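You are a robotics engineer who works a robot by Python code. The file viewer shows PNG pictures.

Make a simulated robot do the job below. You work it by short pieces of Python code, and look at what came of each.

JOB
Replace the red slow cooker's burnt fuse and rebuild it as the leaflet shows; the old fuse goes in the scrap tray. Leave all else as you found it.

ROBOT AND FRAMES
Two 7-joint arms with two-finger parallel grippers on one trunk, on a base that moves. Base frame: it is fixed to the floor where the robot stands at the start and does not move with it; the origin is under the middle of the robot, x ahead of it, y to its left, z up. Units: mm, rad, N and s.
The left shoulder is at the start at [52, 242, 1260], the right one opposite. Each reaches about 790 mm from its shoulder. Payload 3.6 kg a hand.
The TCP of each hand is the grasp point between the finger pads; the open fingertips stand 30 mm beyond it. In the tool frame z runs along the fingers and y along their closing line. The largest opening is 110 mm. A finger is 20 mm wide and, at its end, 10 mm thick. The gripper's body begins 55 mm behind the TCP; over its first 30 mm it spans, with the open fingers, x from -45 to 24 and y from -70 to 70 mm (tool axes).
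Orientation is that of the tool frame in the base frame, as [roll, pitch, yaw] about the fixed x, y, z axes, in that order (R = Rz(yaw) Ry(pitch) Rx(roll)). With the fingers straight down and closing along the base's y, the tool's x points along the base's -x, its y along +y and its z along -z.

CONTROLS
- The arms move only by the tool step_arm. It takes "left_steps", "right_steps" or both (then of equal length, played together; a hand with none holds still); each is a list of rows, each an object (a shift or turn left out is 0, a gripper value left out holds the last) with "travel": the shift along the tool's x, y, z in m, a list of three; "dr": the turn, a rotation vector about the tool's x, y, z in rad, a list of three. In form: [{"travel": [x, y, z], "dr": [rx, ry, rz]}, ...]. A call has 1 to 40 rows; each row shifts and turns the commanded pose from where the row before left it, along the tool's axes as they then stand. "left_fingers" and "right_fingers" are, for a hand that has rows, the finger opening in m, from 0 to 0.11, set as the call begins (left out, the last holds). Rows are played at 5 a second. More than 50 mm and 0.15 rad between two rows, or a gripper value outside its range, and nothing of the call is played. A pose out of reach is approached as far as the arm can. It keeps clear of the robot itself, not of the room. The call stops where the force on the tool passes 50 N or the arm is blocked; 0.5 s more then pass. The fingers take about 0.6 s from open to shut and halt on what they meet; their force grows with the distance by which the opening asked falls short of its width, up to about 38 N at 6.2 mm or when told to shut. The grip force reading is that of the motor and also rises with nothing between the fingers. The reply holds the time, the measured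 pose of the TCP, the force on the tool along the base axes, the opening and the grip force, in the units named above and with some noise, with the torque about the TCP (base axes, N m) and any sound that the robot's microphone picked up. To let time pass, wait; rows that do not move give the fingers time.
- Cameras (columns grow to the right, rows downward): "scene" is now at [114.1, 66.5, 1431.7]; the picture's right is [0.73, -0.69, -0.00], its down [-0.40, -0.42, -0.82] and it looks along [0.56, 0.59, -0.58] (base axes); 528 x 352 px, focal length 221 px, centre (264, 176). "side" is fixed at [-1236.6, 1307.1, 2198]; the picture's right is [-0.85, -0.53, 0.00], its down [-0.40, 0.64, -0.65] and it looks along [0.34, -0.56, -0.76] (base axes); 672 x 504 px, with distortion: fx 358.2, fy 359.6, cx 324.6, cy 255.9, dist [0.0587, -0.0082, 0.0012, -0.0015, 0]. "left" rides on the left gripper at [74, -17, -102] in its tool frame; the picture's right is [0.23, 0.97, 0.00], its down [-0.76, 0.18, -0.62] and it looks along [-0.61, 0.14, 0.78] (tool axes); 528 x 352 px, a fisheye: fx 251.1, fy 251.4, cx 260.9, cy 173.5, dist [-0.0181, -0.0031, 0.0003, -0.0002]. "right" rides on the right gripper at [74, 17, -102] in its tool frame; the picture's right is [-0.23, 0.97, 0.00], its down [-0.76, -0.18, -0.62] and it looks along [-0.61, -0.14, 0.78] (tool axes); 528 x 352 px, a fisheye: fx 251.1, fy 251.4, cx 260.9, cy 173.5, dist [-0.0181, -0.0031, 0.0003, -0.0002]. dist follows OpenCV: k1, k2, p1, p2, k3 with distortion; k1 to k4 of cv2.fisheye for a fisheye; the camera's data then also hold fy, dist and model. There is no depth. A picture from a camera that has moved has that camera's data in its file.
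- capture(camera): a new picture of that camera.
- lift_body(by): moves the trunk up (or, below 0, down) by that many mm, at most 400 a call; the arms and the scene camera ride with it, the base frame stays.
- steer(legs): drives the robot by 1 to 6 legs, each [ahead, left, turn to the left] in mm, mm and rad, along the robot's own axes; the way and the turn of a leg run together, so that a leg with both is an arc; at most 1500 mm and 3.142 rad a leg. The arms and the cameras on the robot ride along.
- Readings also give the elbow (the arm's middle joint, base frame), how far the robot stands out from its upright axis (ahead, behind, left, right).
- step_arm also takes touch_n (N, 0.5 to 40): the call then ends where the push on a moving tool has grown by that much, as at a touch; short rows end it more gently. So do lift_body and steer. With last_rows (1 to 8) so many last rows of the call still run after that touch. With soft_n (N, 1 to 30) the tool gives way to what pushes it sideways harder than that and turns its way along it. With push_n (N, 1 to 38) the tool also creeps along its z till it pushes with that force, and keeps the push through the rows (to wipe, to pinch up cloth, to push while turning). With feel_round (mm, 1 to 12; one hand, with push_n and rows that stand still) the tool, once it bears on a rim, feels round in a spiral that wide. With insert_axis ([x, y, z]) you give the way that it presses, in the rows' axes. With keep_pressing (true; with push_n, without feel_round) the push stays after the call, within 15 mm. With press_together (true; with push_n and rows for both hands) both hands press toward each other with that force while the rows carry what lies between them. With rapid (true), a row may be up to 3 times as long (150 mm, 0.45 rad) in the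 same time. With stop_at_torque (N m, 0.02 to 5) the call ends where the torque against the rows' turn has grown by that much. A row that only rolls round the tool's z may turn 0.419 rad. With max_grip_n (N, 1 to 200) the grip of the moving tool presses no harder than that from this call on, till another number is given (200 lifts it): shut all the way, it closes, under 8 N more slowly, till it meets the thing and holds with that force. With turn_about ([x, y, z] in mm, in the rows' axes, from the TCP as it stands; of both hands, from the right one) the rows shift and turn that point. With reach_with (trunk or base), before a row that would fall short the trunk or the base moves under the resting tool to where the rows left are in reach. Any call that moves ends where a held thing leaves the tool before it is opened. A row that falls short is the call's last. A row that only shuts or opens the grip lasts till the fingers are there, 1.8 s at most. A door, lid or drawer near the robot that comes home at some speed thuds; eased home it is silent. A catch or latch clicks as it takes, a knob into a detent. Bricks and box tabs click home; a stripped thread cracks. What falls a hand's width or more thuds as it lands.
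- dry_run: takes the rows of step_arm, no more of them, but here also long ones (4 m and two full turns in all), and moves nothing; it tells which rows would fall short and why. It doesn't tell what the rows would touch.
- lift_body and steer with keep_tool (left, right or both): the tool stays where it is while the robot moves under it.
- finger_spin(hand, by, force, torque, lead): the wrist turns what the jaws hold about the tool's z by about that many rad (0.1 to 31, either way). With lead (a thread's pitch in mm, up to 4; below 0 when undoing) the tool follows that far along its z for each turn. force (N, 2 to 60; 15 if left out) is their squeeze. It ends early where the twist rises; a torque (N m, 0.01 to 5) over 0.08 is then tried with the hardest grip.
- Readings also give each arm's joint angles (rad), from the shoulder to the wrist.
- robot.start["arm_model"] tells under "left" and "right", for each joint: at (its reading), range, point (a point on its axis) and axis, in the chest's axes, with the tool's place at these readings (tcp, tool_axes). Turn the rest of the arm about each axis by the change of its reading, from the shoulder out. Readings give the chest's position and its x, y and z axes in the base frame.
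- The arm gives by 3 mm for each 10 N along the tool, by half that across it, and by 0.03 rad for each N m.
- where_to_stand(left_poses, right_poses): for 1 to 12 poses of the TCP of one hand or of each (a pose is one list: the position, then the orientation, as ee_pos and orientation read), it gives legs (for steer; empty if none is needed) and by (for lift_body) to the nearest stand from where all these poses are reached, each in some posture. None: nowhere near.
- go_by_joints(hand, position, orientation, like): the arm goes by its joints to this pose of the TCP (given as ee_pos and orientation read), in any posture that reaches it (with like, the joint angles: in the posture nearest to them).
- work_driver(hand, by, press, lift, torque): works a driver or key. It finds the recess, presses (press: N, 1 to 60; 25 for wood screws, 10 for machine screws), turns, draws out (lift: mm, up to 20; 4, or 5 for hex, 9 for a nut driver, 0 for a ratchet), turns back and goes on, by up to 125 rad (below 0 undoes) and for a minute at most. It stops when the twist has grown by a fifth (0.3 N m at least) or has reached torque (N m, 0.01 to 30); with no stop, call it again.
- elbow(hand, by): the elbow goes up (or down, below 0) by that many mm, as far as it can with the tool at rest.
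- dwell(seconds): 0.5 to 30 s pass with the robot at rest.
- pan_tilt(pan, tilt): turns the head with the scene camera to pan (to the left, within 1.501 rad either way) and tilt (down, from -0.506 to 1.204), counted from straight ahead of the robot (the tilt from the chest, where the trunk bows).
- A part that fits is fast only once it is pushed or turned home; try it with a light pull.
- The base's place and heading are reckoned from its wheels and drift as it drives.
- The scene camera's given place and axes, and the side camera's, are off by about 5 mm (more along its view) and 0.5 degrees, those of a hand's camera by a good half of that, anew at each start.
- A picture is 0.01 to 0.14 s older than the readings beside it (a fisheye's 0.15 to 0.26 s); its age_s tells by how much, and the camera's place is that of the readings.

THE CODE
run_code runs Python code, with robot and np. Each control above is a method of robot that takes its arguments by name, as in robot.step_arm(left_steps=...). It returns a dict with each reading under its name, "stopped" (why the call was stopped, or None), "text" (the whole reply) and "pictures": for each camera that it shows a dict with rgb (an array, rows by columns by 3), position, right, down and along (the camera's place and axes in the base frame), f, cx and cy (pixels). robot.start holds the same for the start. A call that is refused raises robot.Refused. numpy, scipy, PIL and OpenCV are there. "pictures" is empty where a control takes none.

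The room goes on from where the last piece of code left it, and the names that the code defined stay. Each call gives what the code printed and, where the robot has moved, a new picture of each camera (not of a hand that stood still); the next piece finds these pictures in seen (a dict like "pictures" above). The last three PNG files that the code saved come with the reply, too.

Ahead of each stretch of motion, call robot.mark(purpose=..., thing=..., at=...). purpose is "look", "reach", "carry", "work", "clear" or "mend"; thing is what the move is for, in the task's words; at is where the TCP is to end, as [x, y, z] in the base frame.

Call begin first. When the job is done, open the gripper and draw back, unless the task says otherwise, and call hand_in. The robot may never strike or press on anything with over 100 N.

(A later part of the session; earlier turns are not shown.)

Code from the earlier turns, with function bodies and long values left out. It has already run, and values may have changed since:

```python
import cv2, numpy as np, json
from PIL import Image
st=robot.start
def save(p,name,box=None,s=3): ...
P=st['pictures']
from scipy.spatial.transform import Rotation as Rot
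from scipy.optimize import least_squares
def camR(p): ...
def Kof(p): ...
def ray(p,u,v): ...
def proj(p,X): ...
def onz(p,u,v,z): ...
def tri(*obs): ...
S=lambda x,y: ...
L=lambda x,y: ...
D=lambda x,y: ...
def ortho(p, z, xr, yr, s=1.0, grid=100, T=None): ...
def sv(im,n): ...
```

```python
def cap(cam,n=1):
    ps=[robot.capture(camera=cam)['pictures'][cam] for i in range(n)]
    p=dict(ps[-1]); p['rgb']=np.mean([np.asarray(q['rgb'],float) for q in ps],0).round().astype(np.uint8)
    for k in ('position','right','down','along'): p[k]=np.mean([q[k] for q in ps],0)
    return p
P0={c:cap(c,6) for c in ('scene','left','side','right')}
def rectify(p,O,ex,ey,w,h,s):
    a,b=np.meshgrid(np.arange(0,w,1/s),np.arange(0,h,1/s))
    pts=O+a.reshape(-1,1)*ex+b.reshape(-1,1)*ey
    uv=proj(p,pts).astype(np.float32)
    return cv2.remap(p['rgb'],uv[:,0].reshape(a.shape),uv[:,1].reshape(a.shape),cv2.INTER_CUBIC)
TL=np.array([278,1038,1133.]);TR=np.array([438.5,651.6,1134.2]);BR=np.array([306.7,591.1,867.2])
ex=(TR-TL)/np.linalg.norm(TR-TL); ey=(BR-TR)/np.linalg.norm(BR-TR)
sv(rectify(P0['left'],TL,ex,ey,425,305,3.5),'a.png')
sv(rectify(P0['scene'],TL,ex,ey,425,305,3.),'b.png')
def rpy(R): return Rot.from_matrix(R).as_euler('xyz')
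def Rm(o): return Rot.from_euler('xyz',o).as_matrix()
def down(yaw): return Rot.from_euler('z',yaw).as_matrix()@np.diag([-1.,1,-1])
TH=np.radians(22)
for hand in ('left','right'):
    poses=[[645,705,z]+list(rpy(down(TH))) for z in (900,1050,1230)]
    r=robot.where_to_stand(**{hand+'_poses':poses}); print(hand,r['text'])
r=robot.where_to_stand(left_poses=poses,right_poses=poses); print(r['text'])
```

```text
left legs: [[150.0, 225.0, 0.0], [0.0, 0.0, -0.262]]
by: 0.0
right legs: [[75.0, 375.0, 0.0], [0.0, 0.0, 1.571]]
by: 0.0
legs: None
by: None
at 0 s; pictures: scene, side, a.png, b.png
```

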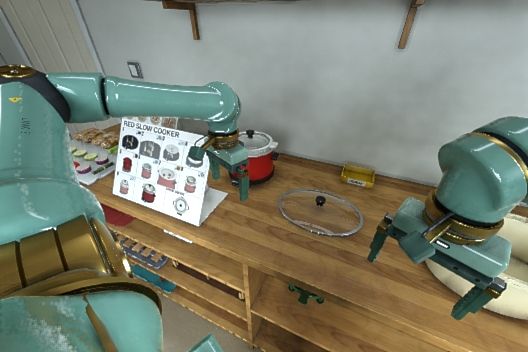

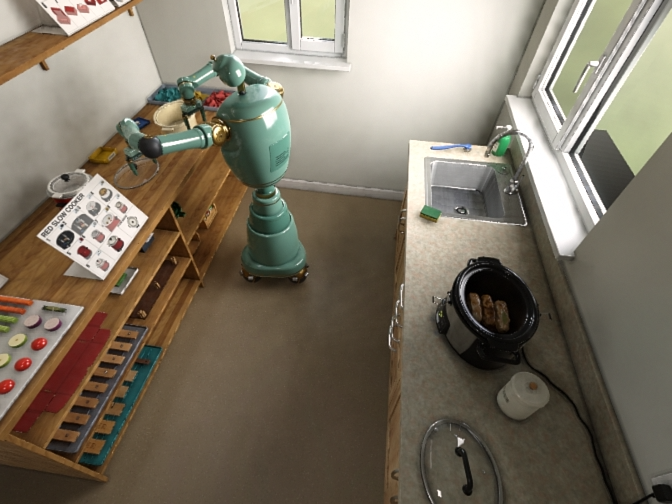

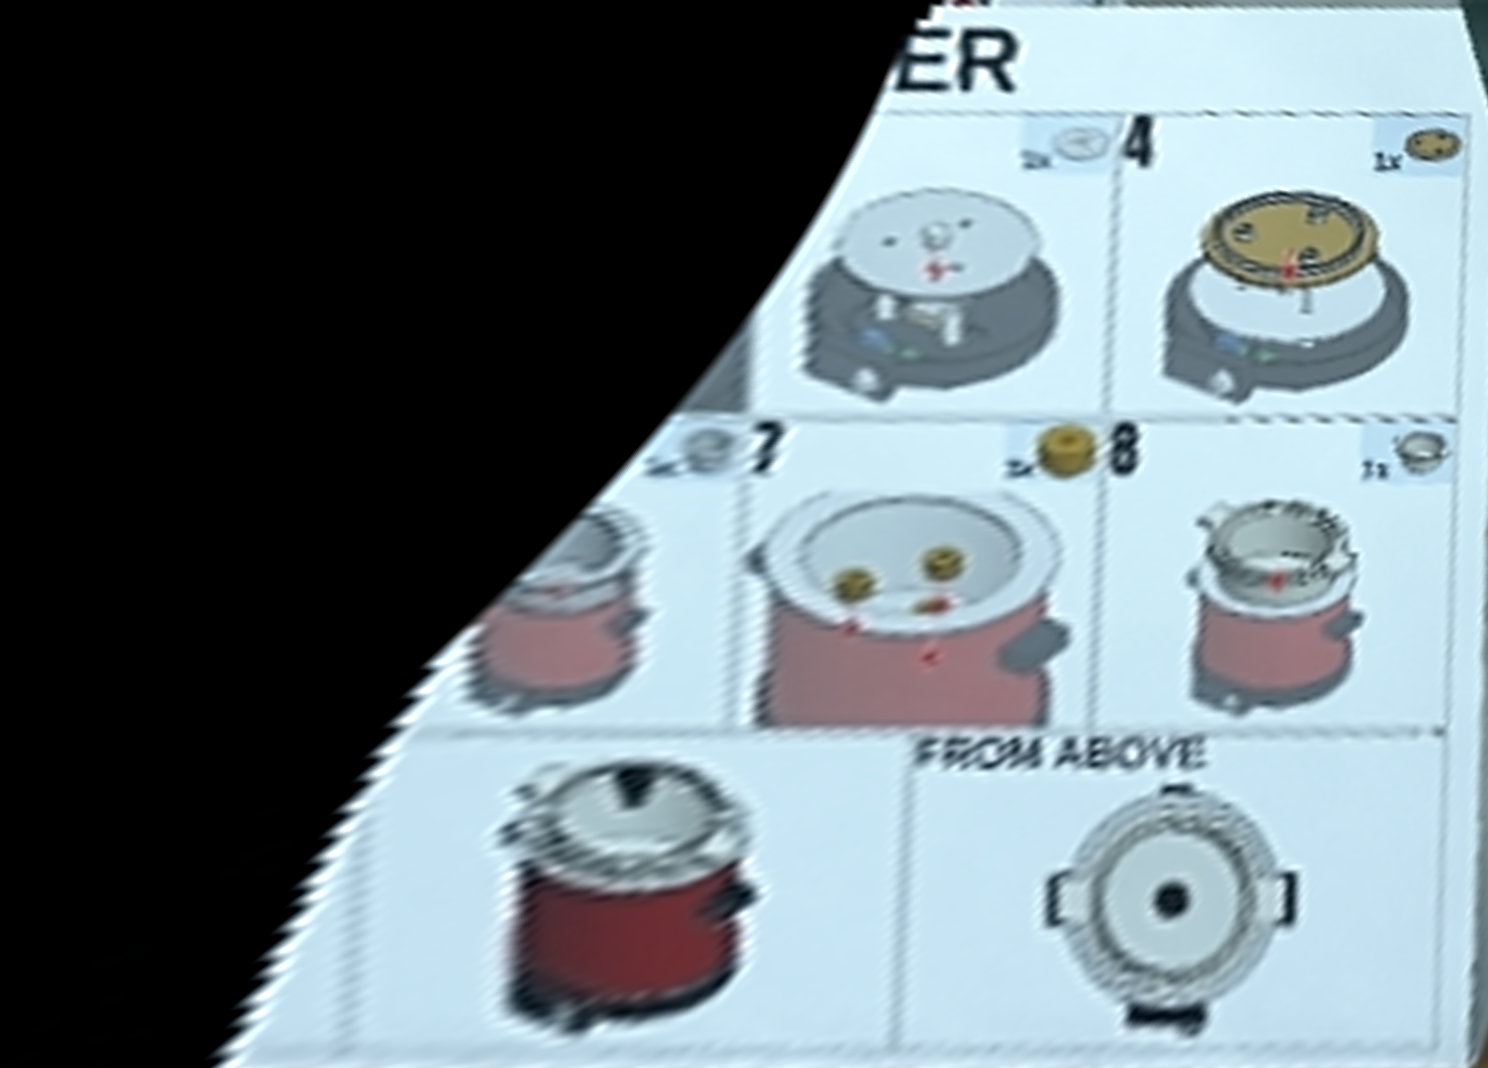

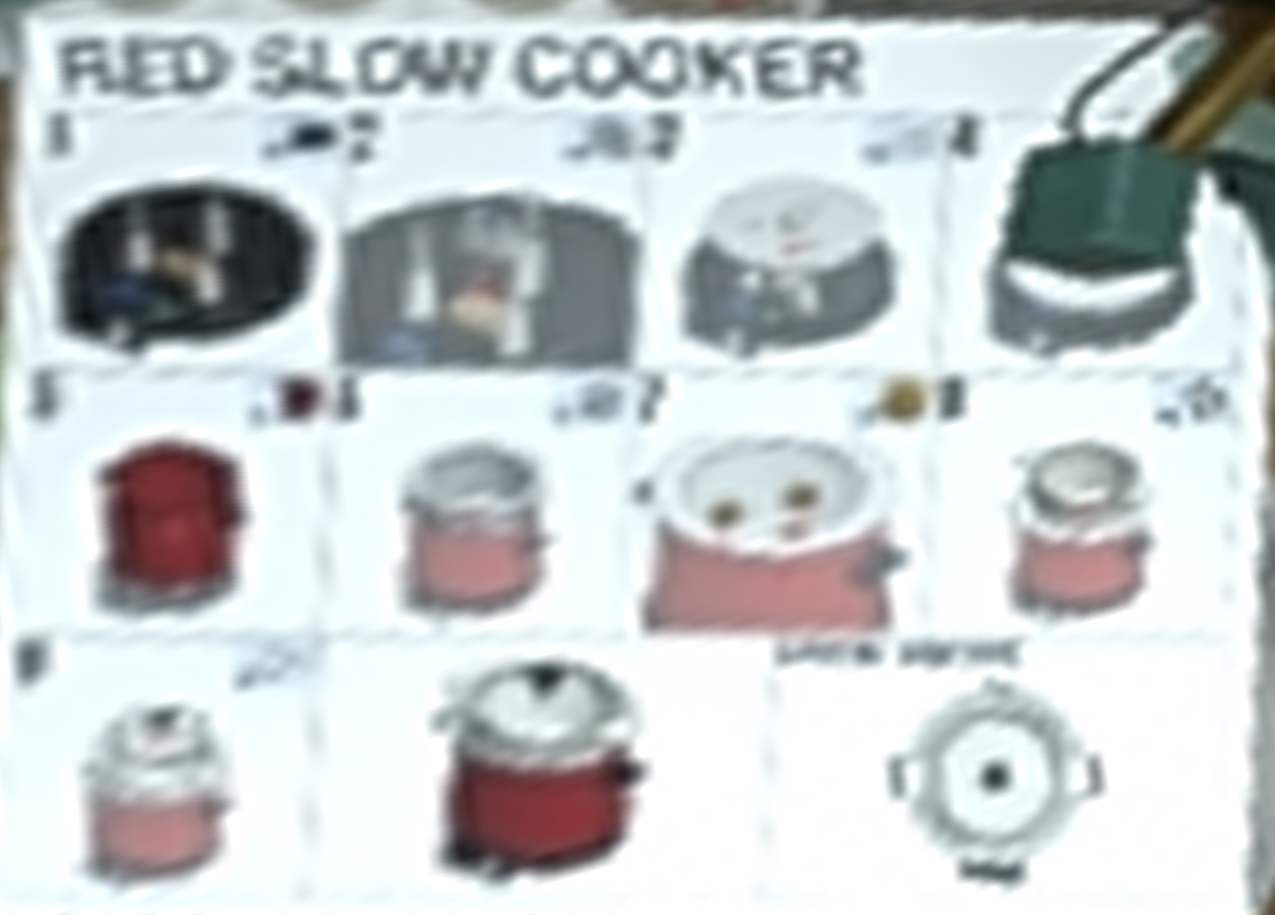

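```python
TH=np.radians(22); 
def B(u,v,z=None):
    c,s=np.cos(TH),np.sin(TH)
    return np.array([u*c-v*s,u*s+v*c,z]) if z is not None else np.array([u*c-v*s,u*s+v*c])
def UV(p):
    c,s=np.cos(TH),np.sin(TH); p=np.array(p,float)
    return np.array([p[0]*c+p[1]*s,-p[0]*s+p[1]*c]+list(p[2:]))
def Tb(pts):
    c,s=np.cos(TH),np.sin(TH)
    return np.c_[pts[:,0]*c-pts[:,1]*s,pts[:,0]*s+pts[:,1]*c,pts[:,2]]
sv(ortho(P0['side'],60,(-500,700),(-600,600),.9),'a.png')
sv(ortho(P0['scene'],868,(350,1200),(-500,1100),.9,T=Tb),'b.png')
sv(ortho(P0['side'],868,(350,1200),(-700,1100),.8,T=Tb),'c.png')
for tgt in [(862,412),(900,412),(950,412),(1016,-22),(1027,-448)]:
    poses=[list(B(*tgt,z))+list(rpy(down(TH))) for z in (900,1100)]
    r=robot.where_to_stand(left_poses=poses); print(tgt,r['legs'],r['by'], UV(r['legs'][0][:2]) if r['legs'] else None)
```

```text
(862, 412) [[150.0, 225.0, 0.0]] -100.0 [223.364 152.425]
(900, 412) [[150.0, 225.0, 0.0], [0.0, 0.0, -0.262]] -100.0 [223.364 152.425]
(950, 412) [[75.0, 375.0, 0.0], [0.0, 0.0, -0.524]] -200.0 [210.016 319.598]
(1016, -22) [[150.0, 225.0, 0.0], [0.0, 0.0, -1.047]] -100.0 [223.364 152.425]
(1027, -448) None None None
at 0 s; pictures: scene, side, a.png, b.png, c.png
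```

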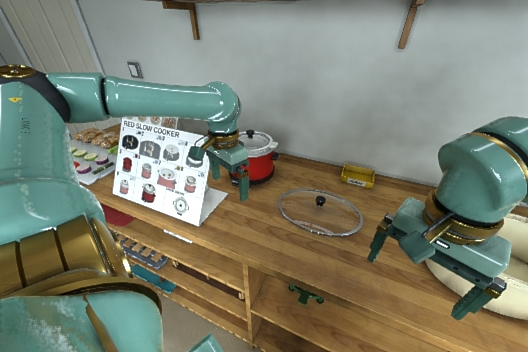

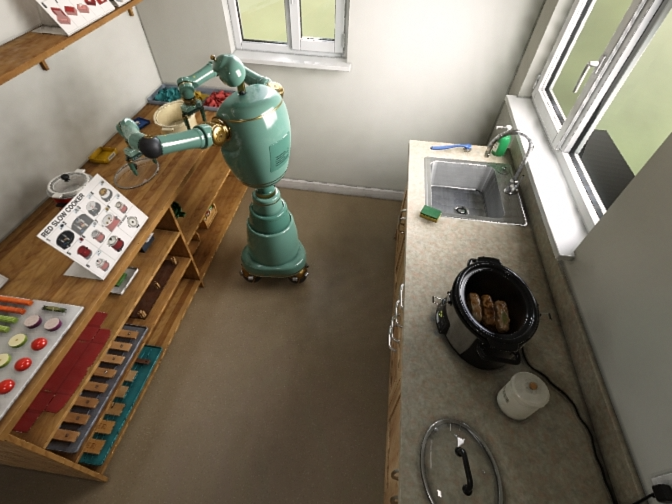

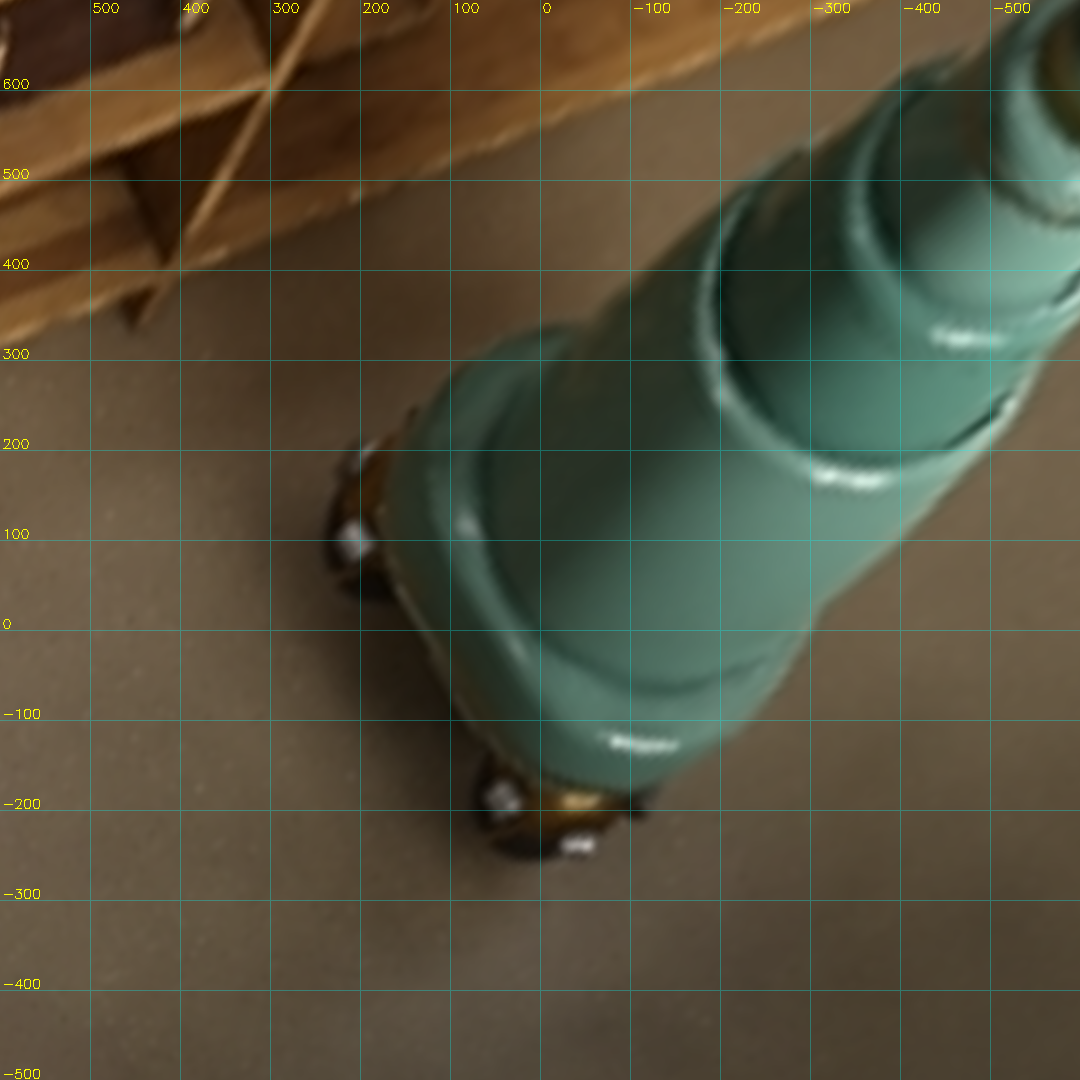

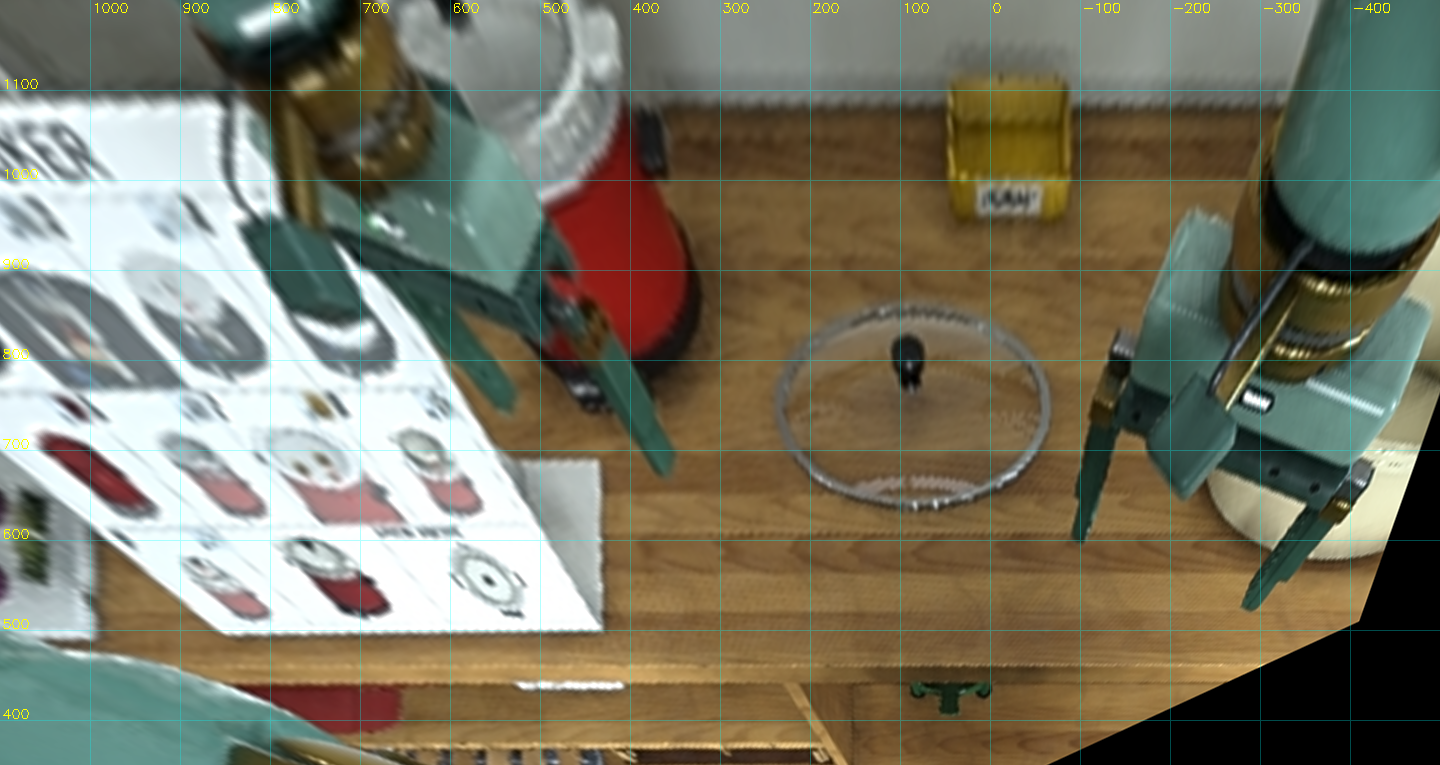

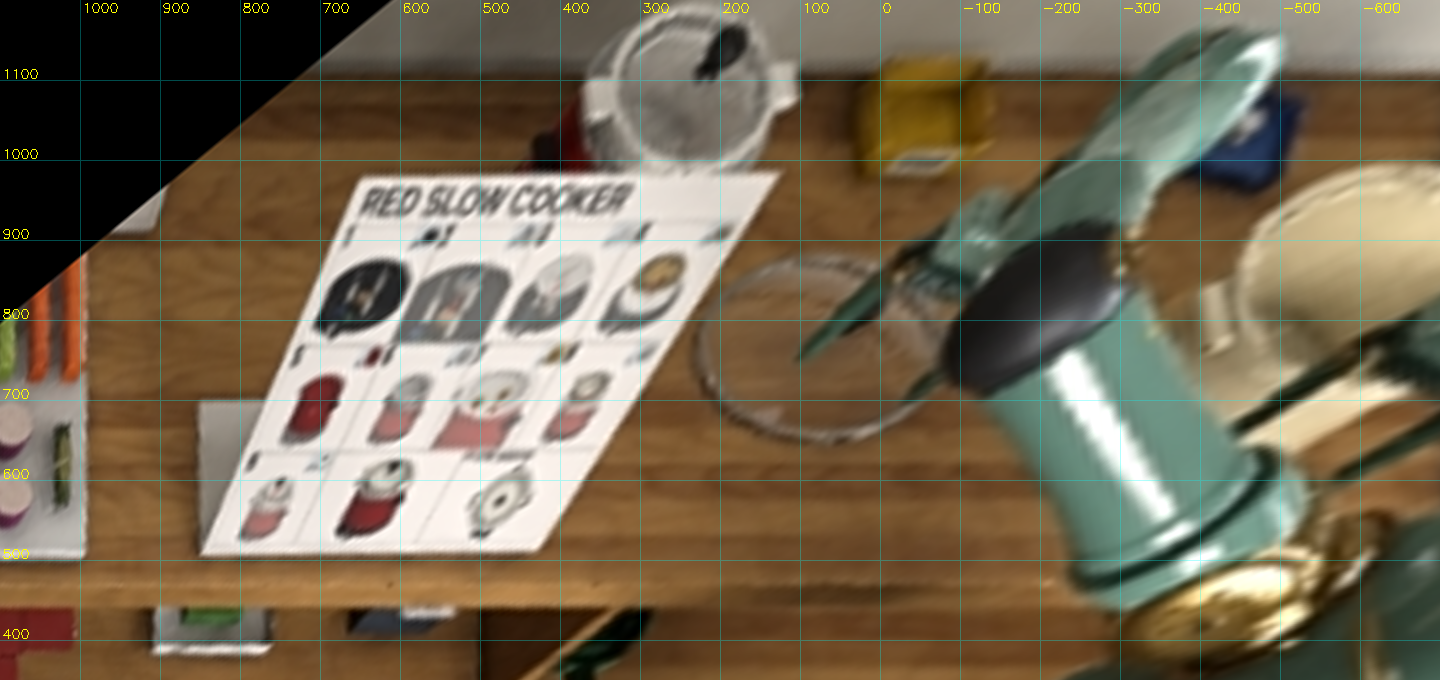

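```python
from scipy.spatial.transform import Slerp
state={'r':robot.start}
def upd(r):
    if 'left_ee_pos' in r: state['r']=r
    return r
def pose(h='left'):
    r=state['r']; return np.array(r[h+'_ee_pos'],float),Rm(r[h+'_orientation'])
def tool(yaw,tilt=0,side=0):
    # yaw: relative to bench normal, deg; tilt: fingers lean forward, deg; side: fingers lean left
    return Rot.from_euler('z',TH+np.radians(yaw)).as_matrix()@Rot.from_euler('y',-np.radians(tilt)).as_matrix()@Rot.from_euler('x',np.radians(side)).as_matrix()@np.diag([-1.,1,-1])
def dense(p0,R0,wps,rnd=40):
    Ps=[np.array(p0,float)]+[np.array(w[0],float) for w in wps]; Rs=[R0]
    for w in wps: Rs.append(w[1] if len(w)>1 and w[1] is not None else Rs[-1])
    seg=[max(np.linalg.norm(Ps[i+1]-Ps[i]),300*Rot.from_matrix(Rs[i].T@Rs[i+1]).magnitude(),1e-3) for i in range(len(Ps)-1)]
    s=np.r_[0,np.cumsum(seg)]; sl=Slerp(s,Rot.from_matrix(np.array(Rs))); Pa=np.array(Ps)
    lin=lambda t: np.array([np.interp(t,s,Pa[:,k]) for k in range(3)])
    def f(t):
        t=min(max(t,0),s[-1])
        for i in range(1,len(s)-1):
            r=min(rnd,seg[i-1]/2,seg[i]/2)
            if r>0 and abs(t-s[i])<r:
                a=(t-s[i]+r)/(2*r); return (1-a)**2*lin(s[i]-r)+2*a*(1-a)*Pa[i]+a*a*lin(s[i]+r),sl(t).as_matrix()
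        return lin(t),sl(t).as_matrix()
    return f,s[-1]
def mkrows(h,wps,step=32,n=None,rnd=40,ease=True,start=None):
    p0,R0=start or pose(h); f,Ltot=dense(p0,R0,wps,rnd)
    if n is None: n=max(1,int(np.ceil(Ltot/step))+(2 if ease and Ltot>step*.6 else 0))
    w=np.ones(n)
    if ease and n>=4: w[0]=w[-1]=.35; w[1]=w[-2]=.75
    ts=np.cumsum(w)/w.sum()*Ltot; rows=[]; p,R=p0,R0
    for t in ts:
        q,Q=f(t); rows.append({'travel':[float(x) for x in R.T@(q-p)/1000],'dr':[float(x) for x in Rot.from_matrix(R.T@Q).as_rotvec()]}); p,R=q,Q
    return rows
def show(r,h='left'):
    p=np.array(r[h+'_ee_pos']); R=Rm(r[h+'_orientation'])
    Rr=Rot.from_euler('z',-TH).as_matrix()@R@np.diag([-1.,1,-1]); e=Rot.from_matrix(Rr).as_euler('xyz',degrees=True)
    print(h,'t',r['clock'],'stop:',r['stopped'],'| uvz',UV(p).round(1),'yaw %.1f tilt %.1f side %.1f'%(e[2],-e[1],e[0]),'F',UV(r[h+'_contact_force']).round(1),'M',UV(r[h+'_moment']).round(2),'w',r[h+'_grip_width'],'gf',r[h+'_grip_force'],'elb',UV(r[h+'_elbow']).round(0),'q',np.round(r[h+'_joint angles'],2))
    known=('clock','left_','right_','trunk travel','robot x','stands out','chest','head pan','at ')
    for l in r['text'].split('\n'):
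        if l and not l.startswith(known): print('  >>',l)
def go(wps,h='left',fingers=None,step=32,rnd=40,hold=0,ease=True,quiet=False,n=None,**kw):
    rows=mkrows(h,wps,step,n=n,rnd=rnd,ease=ease)+[{'travel':[0,0,0]}]*hold
    a={h+'_steps':rows}
    if fingers is not None: a[h+'_fingers']=fingers/1000
    r=upd(robot.step_arm(**a,**kw))
    if not quiet: show(r,h)
    return r
def dry(wps,h='left',**k):
    r=robot.dry_run(**{h+'_steps':mkrows(h,wps,**k)}); print(r['text']); return r
lookL=[(B(500,440,1125),tool(0,18)),(B(535,690,1138),tool(12,36))]
dry(lookL)
tuck=[(np.array([370,-170,1140.]),down(-.3)),(np.array([250,-400,1120.]),down(-.6))]
dry(tuck,'right')
```

```text
every row is in reach
every row is in reach
at 0 s; pictures: scene, side
```

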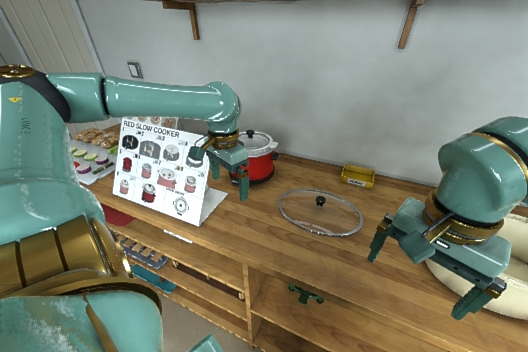

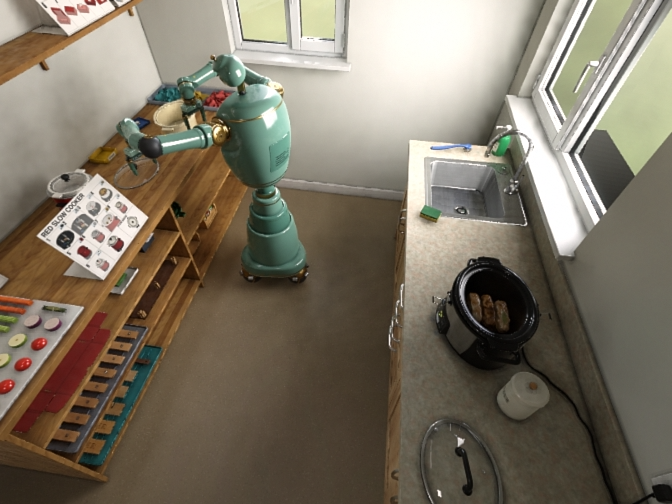

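```python
robot.mark(purpose='look',thing='leaflet',at=list(map(float,lookL[-1][0])))
n=16
r=upd(robot.step_arm(left_steps=mkrows('left',lookL,n=n),right_steps=mkrows('right',tuck,n=n)))
show(r);show(r,'right')
P1={c:cap(c,6) for c in ('left','scene')}
sv(rectify(P1['left'],TL,ex,ey,425,305,3.5),'a.png')
sv(rectify(P1['left'],TL,ex,ey,230,140,6.5),'b.png')
save(P1['scene'],'c.png',(190,90,528,290),4.5)
```

```text
left t 3.7 stop: None | uvz [ 534.9  690.8 1136.9] yaw 12.0 tilt 35.8 side -0.2 F [-0.5  0.1 -0.1] M [0.01 0.01 0.  ] w 109.8 gf 0.0 elb [ 186.  510. 1312.] q [ 1.15  1.95 -1.29  1.07  2.31 -1.04 -0.07]
  >> left joints allow a turn about the tool's z of: [3.142, -3.316]
  >> right joints allow a turn about the tool's z of: [6.109, -0.349]
right t 3.7 stop: None | uvz [  83.  -464.4 1118.5] yaw -56.1 tilt -0.3 side 0.2 F [-0.1  1.3 -0.7] M [ 0.03  0.01 -0.01] w 109.8 gf 0.1 elb [-190. -517. 1231.] q [ 2.2   1.8  -1.82  2.45 -2.28  2.32 -2.72]
  >> left joints allow a turn about the tool's z of: [3.142, -3.316]
  >> right joints allow a turn about the tool's z of: [6.109, -0.349]
at 4 s; pictures: scene, right, left, side, a.png, b.png, c.png
```

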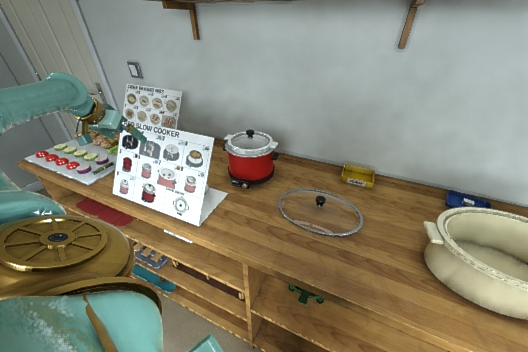

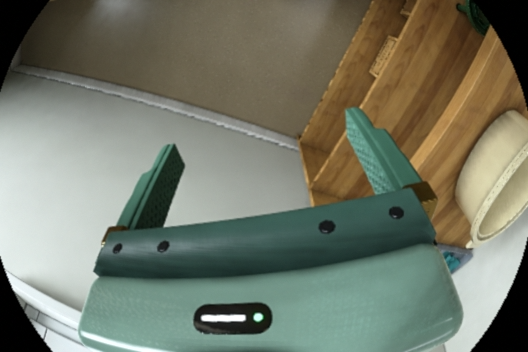

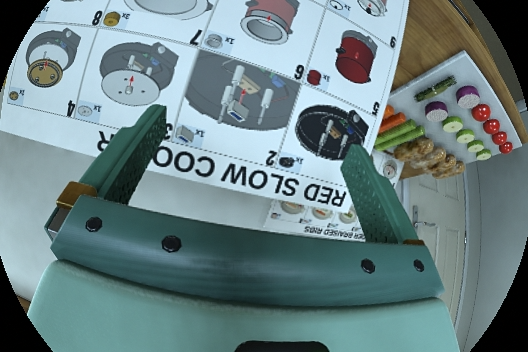

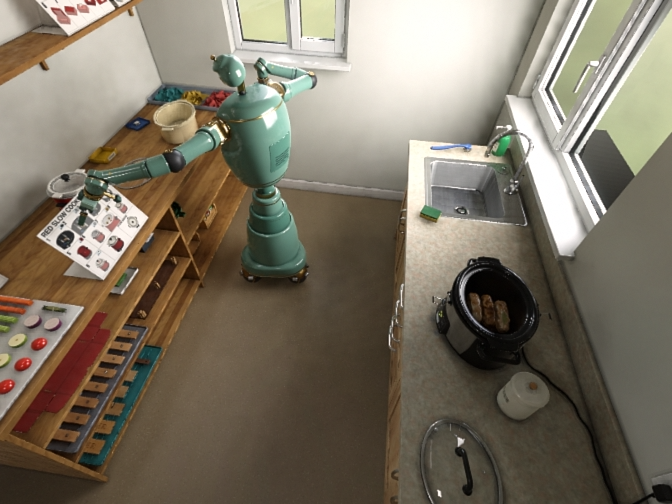

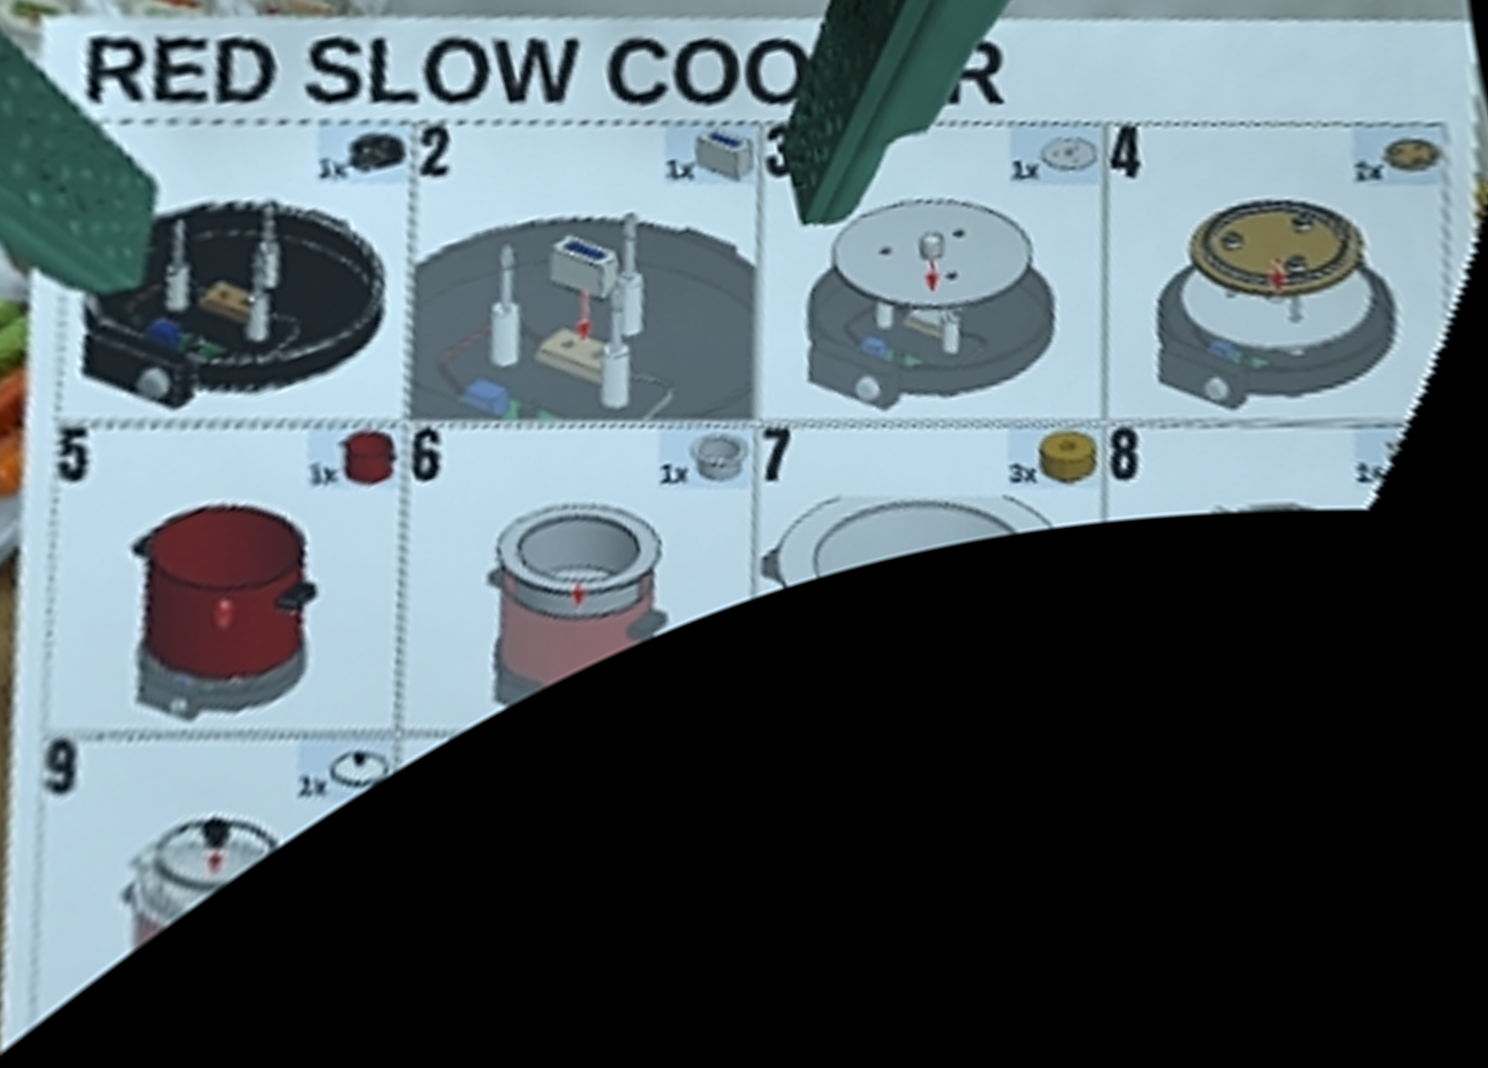

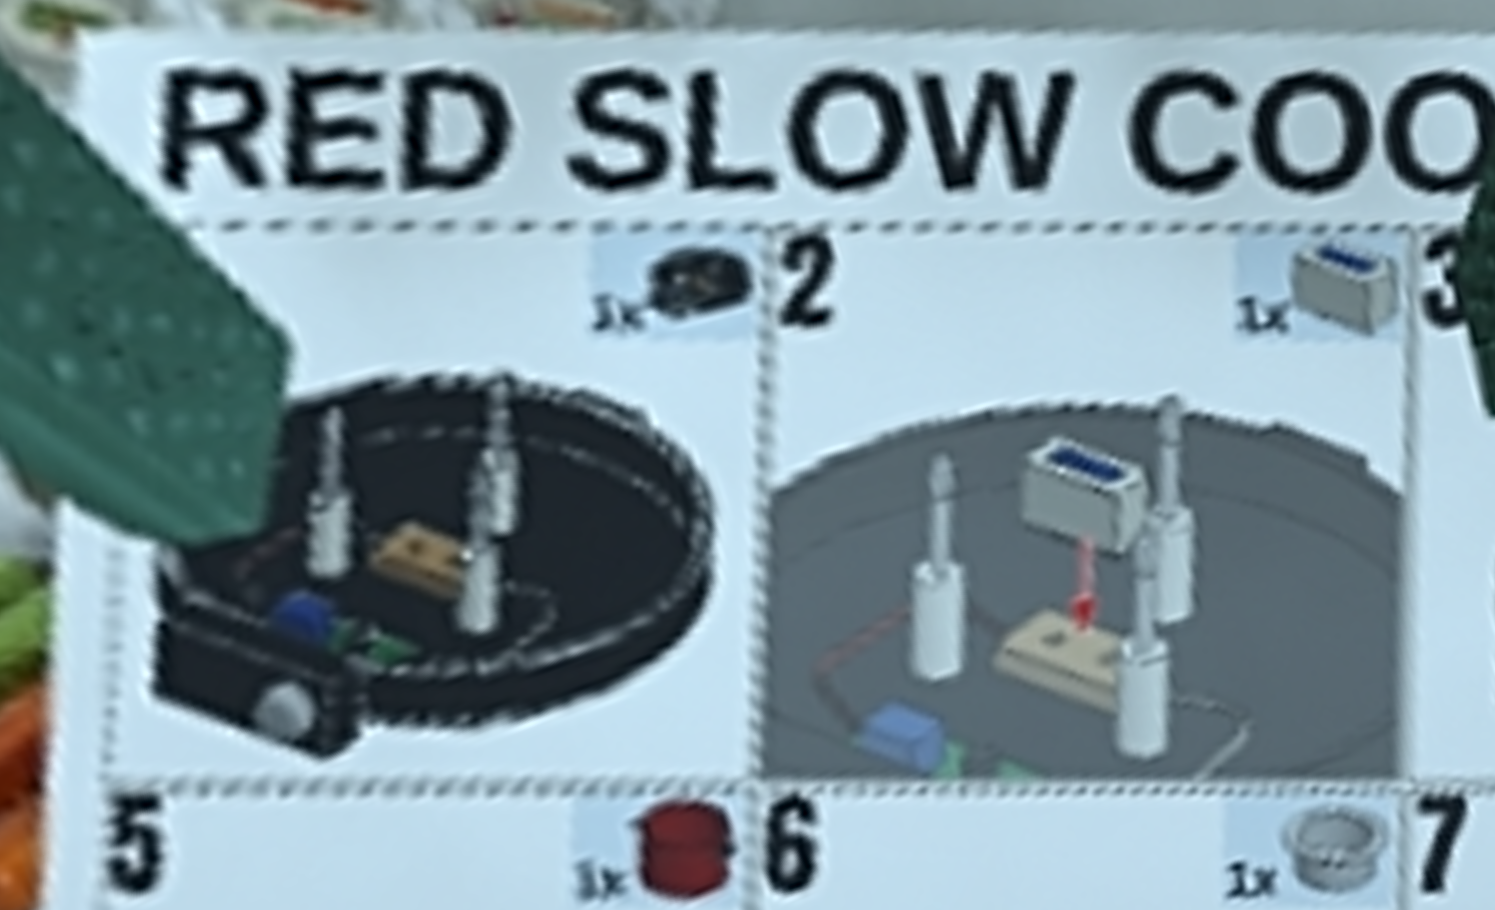

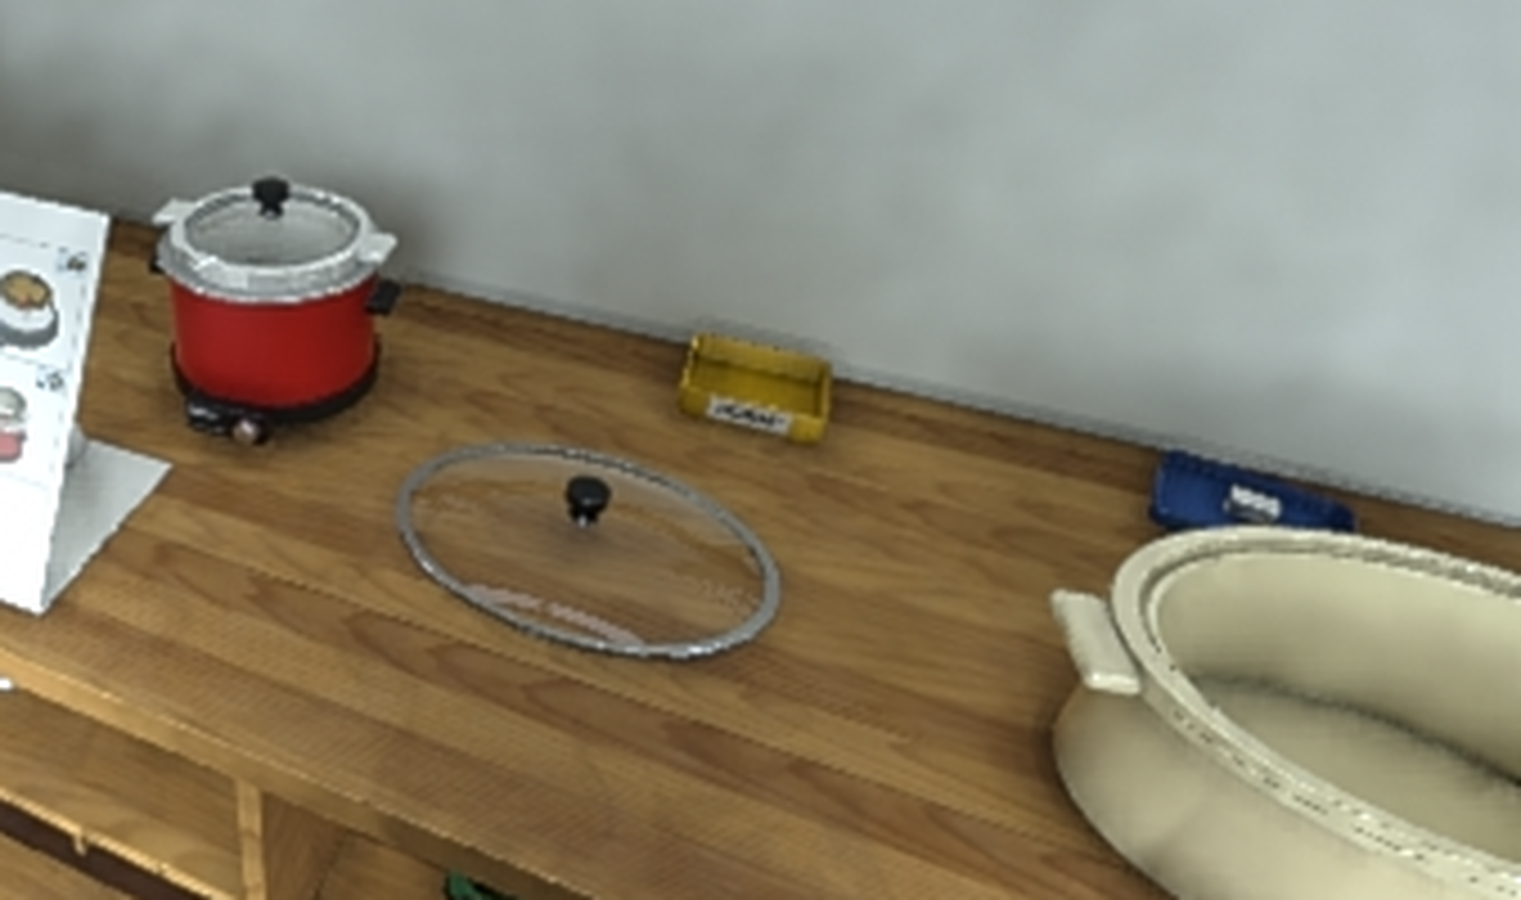

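```python
AM=robot.start['arm_model']['left']
q0=np.array(AM['at']); rng=np.array(AM['range']); Ap=np.array(AM['point']); Ax=np.array(AM['axis']); Ax/=np.linalg.norm(Ax,axis=1)[:,None]
def fk(q):
    R=np.eye(3); t=np.zeros(3); pts=[]
    for i in range(7):
        pts.append(R@Ap[i]+t)
        Ri=Rot.from_rotvec(Ax[i]*(q[i]-q0[i])).as_matrix()
        t=t+R@(Ap[i]-Ri@Ap[i]); R=R@Ri
    return R@np.array(AM['tcp'])+t, R@np.array(AM['tool_axes']).T, pts
r=state['r']; Cp=np.array(r['chest position']); CR=np.array(r['chest axes']).T
print(Cp,CR,r['trunk travel left (down, up)'],r['robot x, y, heading'],r['stands out'])
p,R,pts=fk(np.array(r['left_joint angles'])); print(CR@p+Cp,r['left_ee_pos'],CR@pts[3]+Cp,r['left_elbow'])
def ik(pw,Rw,stand,qi=None,dz=0):
    u,v,hd=stand; Z=Rot.from_euler('z',TH+np.radians(hd)).as_matrix()
    c=B(u,v,0)+Z@np.array([30,0,1262+dz]); C=Z@Rot.from_euler('y',.089).as_matrix()
    pc=C.T@(pw-c); Rc=C.T@Rw
    qi=q0 if qi is None else qi
    def f(q):
        p,R,pts=fk(q); return np.r_[(p-pc),300*Rot.from_matrix(R.T@Rc).as_rotvec(),1.0*(q-qi)]
    s=least_squares(f,np.clip(qi,rng[:,0]+.06,rng[:,1]-.06),bounds=(rng[:,0]+.05,rng[:,1]-.05))
    return s.x,np.linalg.norm(s.fun[:6]),UV(C@fk(s.x)[2][3]+c)
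spots={'ctr low':(862,412,890),'ctr hi':(862,412,1230),'far':(940,412,1020),'P1':(560,310,1000),'P1 low':(560,310,890),'P2':(545,90,920),'P3':(560,-120,1000),'P5':(900,190,1000),'P6':(700,330,890),'P7':(800,560,1010)}
for stand in [(170,140,-45),(170,200,-45),(170,140,-30)]:
    print(stand)
    for k,s in spots.items():
        out=[]
        for yaw in (-90,-45,0,45,90):
            q,e,el=ik(B(*s),tool(yaw),stand); out.append('%4.0f/%4.0f'%(e,el[2]))
        print('  %-8s'%k,out)
```

```text
[  31.7    0.6 1260.6] [[ 0.996  0.     0.089]
 [ 0.     1.     0.   ]
 [-0.089 -0.     0.996]] [-375.0, 388.0] [2.7, 1.4, 0.001] [302.0, 274.0, 909.0, 619.0]
[ 235.525  840.962 1138.163] [237.2, 840.9, 1136.9] [ -22.687  542.437 1309.294] [-18.8, 542.1, 1311.5]
(170, 140, -45)
  ctr low  ['   0/1173', '   0/1181', '   0/1189', '   0/1195', '   0/1199']
  ctr hi   ['   0/1317', '   0/1356', '   0/1388', '   0/1418', '   0/1424']
  far      ['   0/1194', '   0/1195', '   0/1196', '   0/1197', '   0/1294']
  P1       ['  47/1397', '  47/1401', '  47/1405', '  47/1409', '  47/1466']
  P1 low   ['   0/1316', '   0/1312', '   0/1310', '   0/1308', '   0/1345']
  P2       ['   0/1056', '   0/1060', '   0/1333', '  49/1357', '  98/1377']
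  P3       ['  81/1344', '  81/1344', '  81/1344', '  84/1343', ' 153/1351']
  P5       ['   0/1308', '   0/1316', '   0/1324', '   0/1335', '   0/1344']
  P6       ['   0/1138', '   0/1320', '   0/1320', '   0/1321', '   0/1367']
  P7       ['   0/1341', '   0/1350', '   0/1359', '   0/1368', '   0/1369']
(170, 200, -45)
  ctr low  ['   0/1156', '   0/1160', '   0/1164', '   0/1168', '   0/1291']
  ctr hi   ['   0/1338', '   0/1363', '   0/1396', '   0/1428', '   0/1432']
  far      ['   0/1182', '   0/1184', '   0/1185', '   0/1306', '   0/1311']
  P1       ['  48/1340', '  48/1345', '  48/1350', '  48/1355', '  51/1468']
  P1 low   ['   0/1247', '   0/1247', '   0/1247', '   2/1237', '  15/1342']
  P2       ['  28/1335', '  28/1335', '  28/1335', '  51/1335', ' 112/1356']
  P3       [' 127/1345', ' 127/1345', ' 127/1345', ' 128/1344', ' 180/1339']
  P5       ['   0/1320', '   0/1320', '   0/1320', '   0/1328', '   0/1330']
  P6       ['   0/1172', '   0/1268', '   0/1268', '   0/1268', '   0/1368']
  P7       ['   0/1352', '   0/1362', '   0/1372', '   0/1383', '   0/1394']
(170, 140, -30)
  ctr low  ['   0/1120', '   0/1120', '   0/1119', '   0/1119', '  37/1310']
  ctr hi   ['   0/1384', '   0/1394', '   0/1401', '   0/1401', '   0/1401']
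  far      ['  35/1313', '  35/1313', '  35/1313', '  35/1313', '  35/1313']
  P1       ['  15/1219', '  15/1274', '  15/1286', '  15/1305', '  28/1469']
  P1 low   ['   0/1150', '   0/1145', '   0/1140', '   0/1275', '  56/1373']
  P2       ['  57/1337', '  57/1337', '  57/1337', '  59/1337', ' 116/1334']
  P3       [' 175/1346', ' 175/1346', ' 175/1346', ' 175/1346', ' 210/1342']
  P5       ['  42/1334', '  42/1334', '  42/1334', '  42/1334', '  42/1334']
  P6       ['   0/1119', '   0/1120', '   0/1302', '   0/1309', '   0/1358']
  P7       ['   0/1213', '   0/1228', '   0/1237', '   0/1240', '   0/1319']
at 4 s; pictures: none, as the robot has not moved
```

```python
spots={'ctr low':(862,412,890),'ctr hi':(862,412,1230),'far':(940,412,1020),'P1':(560,310,1000),'P1 low':(560,310,890),'P2':(545,90,920),'P2hi':(545,90,1100),'P3':(560,-60,1000),'P3hi':(560,-60,1150),'P5':(900,190,1000),'P5c':(960,190,890),'P6':(700,330,890),'P7':(800,560,1010),'scrap':(1010,-22,920)}
for stand,dz in [((170,200,-60),0),((170,200,-60),80),((170,200,-75),0),((170,130,-60),0),((170,260,-75),60)]:
    print(stand,dz)
    for k,s in spots.items():
        out=[]
        for yaw in (-90,-45,0,45):
            q,e,el=ik(B(*s),tool(yaw),stand,dz=dz); out.append('%4.0f/%4.0f'%(e,el[2]))
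        print('  %-8s'%k,out)
```

```text
(170, 200, -60) 0
  ctr low  ['   0/1139', '   0/1145', '   0/1306', '   0/1309']
  ctr hi   ['   0/1372', '   0/1398', '   0/1425', '   0/1442']
  far      ['   0/1315', '   0/1319', '   0/1324', '   0/1330']
  P1       ['  70/1412', '  70/1416', '  70/1419', '  70/1456']
  P1 low   ['  14/1318', '  13/1316', '  13/1314', '  13/1285']
  P2       ['   0/1081', '   0/1083', '   0/1314', '  58/1383']
  P2hi     ['  16/1421', '  16/1452', '  16/1494', '  16/1495']
  P3       ['   0/1358', '   0/1358', '   0/1358', '  36/1376']
  P3hi     ['   0/1445', '   0/1445', '   0/1445', '  24/1457']
  P5       ['   0/1188', '   0/1194', '   0/1312', '   0/1331']
  P5c      ['   0/1142', '   0/1142', '   0/1142', '   0/1142']
  P6       ['   0/1358', '   0/1355', '   0/1353', '   0/1351']
  P7       ['   0/1309', '   0/1336', '   0/1364', '   0/1387']
  scrap    ['  77/1189', ' 126/1319', ' 126/1319', ' 126/1319']
(170, 200, -60) 80
  ctr low  ['   0/1228', '   0/1236', '   0/1248', '   0/1295']
  ctr hi   ['   0/1451', '   0/1473', '   0/1496', '   0/1520']
  far      ['   0/1348', '   0/1266', '   0/1350', '   0/1352']
  P1       ['  33/1421', '  33/1417', '  33/1412', '  33/1407']
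  P1 low   ['   0/1317', '   0/1317', '   0/1317', '  28/1330']
  P2       ['   0/1129', '   0/1122', '   0/1114', '  74/1408']
  P2hi     ['  13/1451', '  13/1461', '  13/1473', '  32/1542']
  P3       ['  33/1416', '  33/1416', '  33/1416', '  47/1415']
  P3hi     ['   0/1486', '   0/1486', '   0/1486', '  29/1500']
  P5       ['   0/1232', '   0/1235', '   0/1238', '   0/1378']
  P5c      ['  15/1208', '  15/1208', '  15/1208', '  15/1208']
  P6       ['   0/1359', '   0/1357', '   0/1356', '   0/1356']
  P7       ['   0/1357', '   0/1386', '   0/1410', '   0/1416']
  scrap    ['  97/1234', '  97/1234', '  97/1234', '  97/1234']
(170, 200, -75) 0
  ctr low  ['   0/1283', '   0/1280', '   0/1292', '   0/1302']
  ctr hi   ['   0/1341', '   0/1376', '   0/1410', '   0/1433']
  far      ['   0/1286', '   0/1304', '   0/1321', '   0/1323']
  P1       ['  59/1461', '  59/1461', '  59/1461', '  59/1461']
  P1 low   ['   5/1315', '   5/1323', '   5/1328', '   5/1310']
  P2       ['  19/1226', '  19/1225', '  19/1171', '  35/1365']
  P2hi     ['  63/1446', '  63/1492', '  63/1507', '  63/1507']
  P3       ['   0/1361', '   0/1372', '   0/1388', '  21/1436']
  P3hi     ['   0/1427', '   0/1459', '   0/1501', '   1/1501']
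  P5       ['   0/1352', '   0/1361', '   0/1371', '   0/1381']
  P5c      ['   0/1179', '   0/1187', '   0/1197', '   0/1204']
  P6       ['   0/1368', '   0/1362', '   0/1366', '   0/1369']
  P7       ['   0/1333', '   0/1333', '   0/1333', '   0/1333']
  scrap    ['  46/1187', '  46/1187', '  46/1187', '  46/1187']
(170, 130, -60) 0
  ctr low  ['   0/1144', '   0/1150', '   0/1156', '   0/1290']
  ctr hi   ['   0/1358', '   0/1384', '   0/1410', '   0/1426']
  far      ['   0/1304', '   0/1305', '   0/1305', '   0/1305']
  P1       ['  48/1465', '  48/1465', '  48/1465', '  48/1465']
  P1 low   ['   0/1345', '   0/1344', '   0/1311', '   0/1335']
  P2       ['  16/1144', '  16/1141', '  16/1139', '  68/1404']
  P2hi     ['  59/1432', '  59/1479', '  59/1505', '  59/1505']
  P3       ['   0/1371', '   0/1384', '   0/1401', '  31/1416']
  P3hi     ['   0/1449', '   0/1477', '   0/1487', '   5/1489']
  P5       ['   0/1304', '   0/1310', '   0/1319', '   0/1335']
  P5c      ['   0/1145', '   0/1146', '   0/1147', '   0/1147']
  P6       ['   0/1367', '   0/1367', '   0/1368', '   0/1368']
  P7       ['   0/1261', '   0/1284', '   0/1310', '   0/1338']
  scrap    ['  54/1187', '  54/1187', '  54/1187', ' 100/1311']
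(170, 260, -75) 60
  ctr low  ['   0/1316', '   0/1315', '   0/1322', '   0/1322']
  ctr hi   ['   0/1413', '   0/1447', '   0/1481', '   0/1513']
  far      ['   0/1367', '   0/1226', '   0/1367', '   0/1367']
  P1       ['  52/1401', '  52/1378', '  52/1352', '  52/1430']
  P1 low   ['   0/1318', '   0/1318', '   0/1317', '   0/1316']
  P2       ['   0/1157', '   0/1150', '   0/1142', '  67/1398']
  P2hi     ['  24/1415', '  24/1439', '  24/1472', '  28/1543']
  P3       ['   0/1394', '   0/1406', '   0/1423', '  24/1427']
  P3hi     ['   0/1473', '   0/1498', '   0/1518', '  10/1520']
  P5       ['   0/1364', '   0/1368', '   0/1374', '   0/1382']
  P5c      ['   0/1191', '   0/1191', '   0/1191', '   0/1191']
  P6       ['   0/1367', '   0/1365', '   0/1364', '   0/1367']
  P7       ['   0/1360', '   0/1355', '   0/1348', '   0/1377']
  scrap    ['  81/1222', '  81/1222', '  81/1222', '  81/1222']
at 4 s; pictures: none, as the robot has not moved
```

```python
ST=(160,185,-57)
def standT(st): 
    return B(st[0],st[1],0),Rot.from_euler('z',TH+np.radians(st[2])).as_matrix()
c,Z=standT(ST)
xyh=state['r']['robot x, y, heading']
tgt=B(825,412,1215); pr=Z.T@(tgt-c)+np.array([xyh[0],xyh[1],0]); Rr=Z.T@tool(0)
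print(UV(pr))
robot.mark(purpose='reach',thing='lid',at=list(map(float,tgt)))
r=go([(pr,Rr)])
def leg_to(st):
    x,y,h=state['r']['robot x, y, heading']; t=B(st[0],st[1]); th=TH+np.radians(st[2])-h
    d=np.array([[np.cos(h),np.sin(h)],[-np.sin(h),np.cos(h)]])@(t-[x,y])
    if abs(th)>1e-4:
        V=np.array([[np.sin(th),-(1-np.cos(th))],[1-np.cos(th),np.sin(th)]])/th; d=np.linalg.solve(V,d)
    return [float(d[0]),float(d[1]),float(th)]
print(leg_to(ST))
if r['stopped'] is None and r['left_elbow'][2]>1260:
    r=upd(robot.steer(legs=[leg_to(ST)])); show(r); print(r['robot x, y, heading'],UV(r['robot x, y, heading'][:2]))
    r=upd(robot.pan_tilt(pan=1.2,tilt=0.72))
```

```text
[ 417.562  567.662 1215.   ]
left t 6.0 stop: None | uvz [ 416.9  564.5 1214.2] yaw 35.2 tilt 0.5 side 0.3 F [0.4 0.6 0. ] M [ 0.04  0.02 -0.01] w 109.8 gf 0.1 elb [ 143.  473. 1423.] q [ 0.71  2.3  -0.95  1.51  2.69 -1.74  0.91]
  >> left joints allow a turn about the tool's z of: [4.712, -2.269]
[3.811785347602849, 246.1966281538737, -0.6118652381980154]
left t 8.8 stop: None | uvz [ 825.3  398.  1214.4] yaw -0.5 tilt 0.3 side 0.1 F [ 0.1 -0.3  0.6] M [-0.01  0.02  0.  ] w 109.8 gf 0.1 elb [ 550.  479. 1425.] q [ 0.71  2.3  -0.95  1.51  2.69 -1.74  0.91]
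[74.0, 227.6, -0.622] [153.872 183.306]
at 10 s; pictures: scene, right, left, side
```

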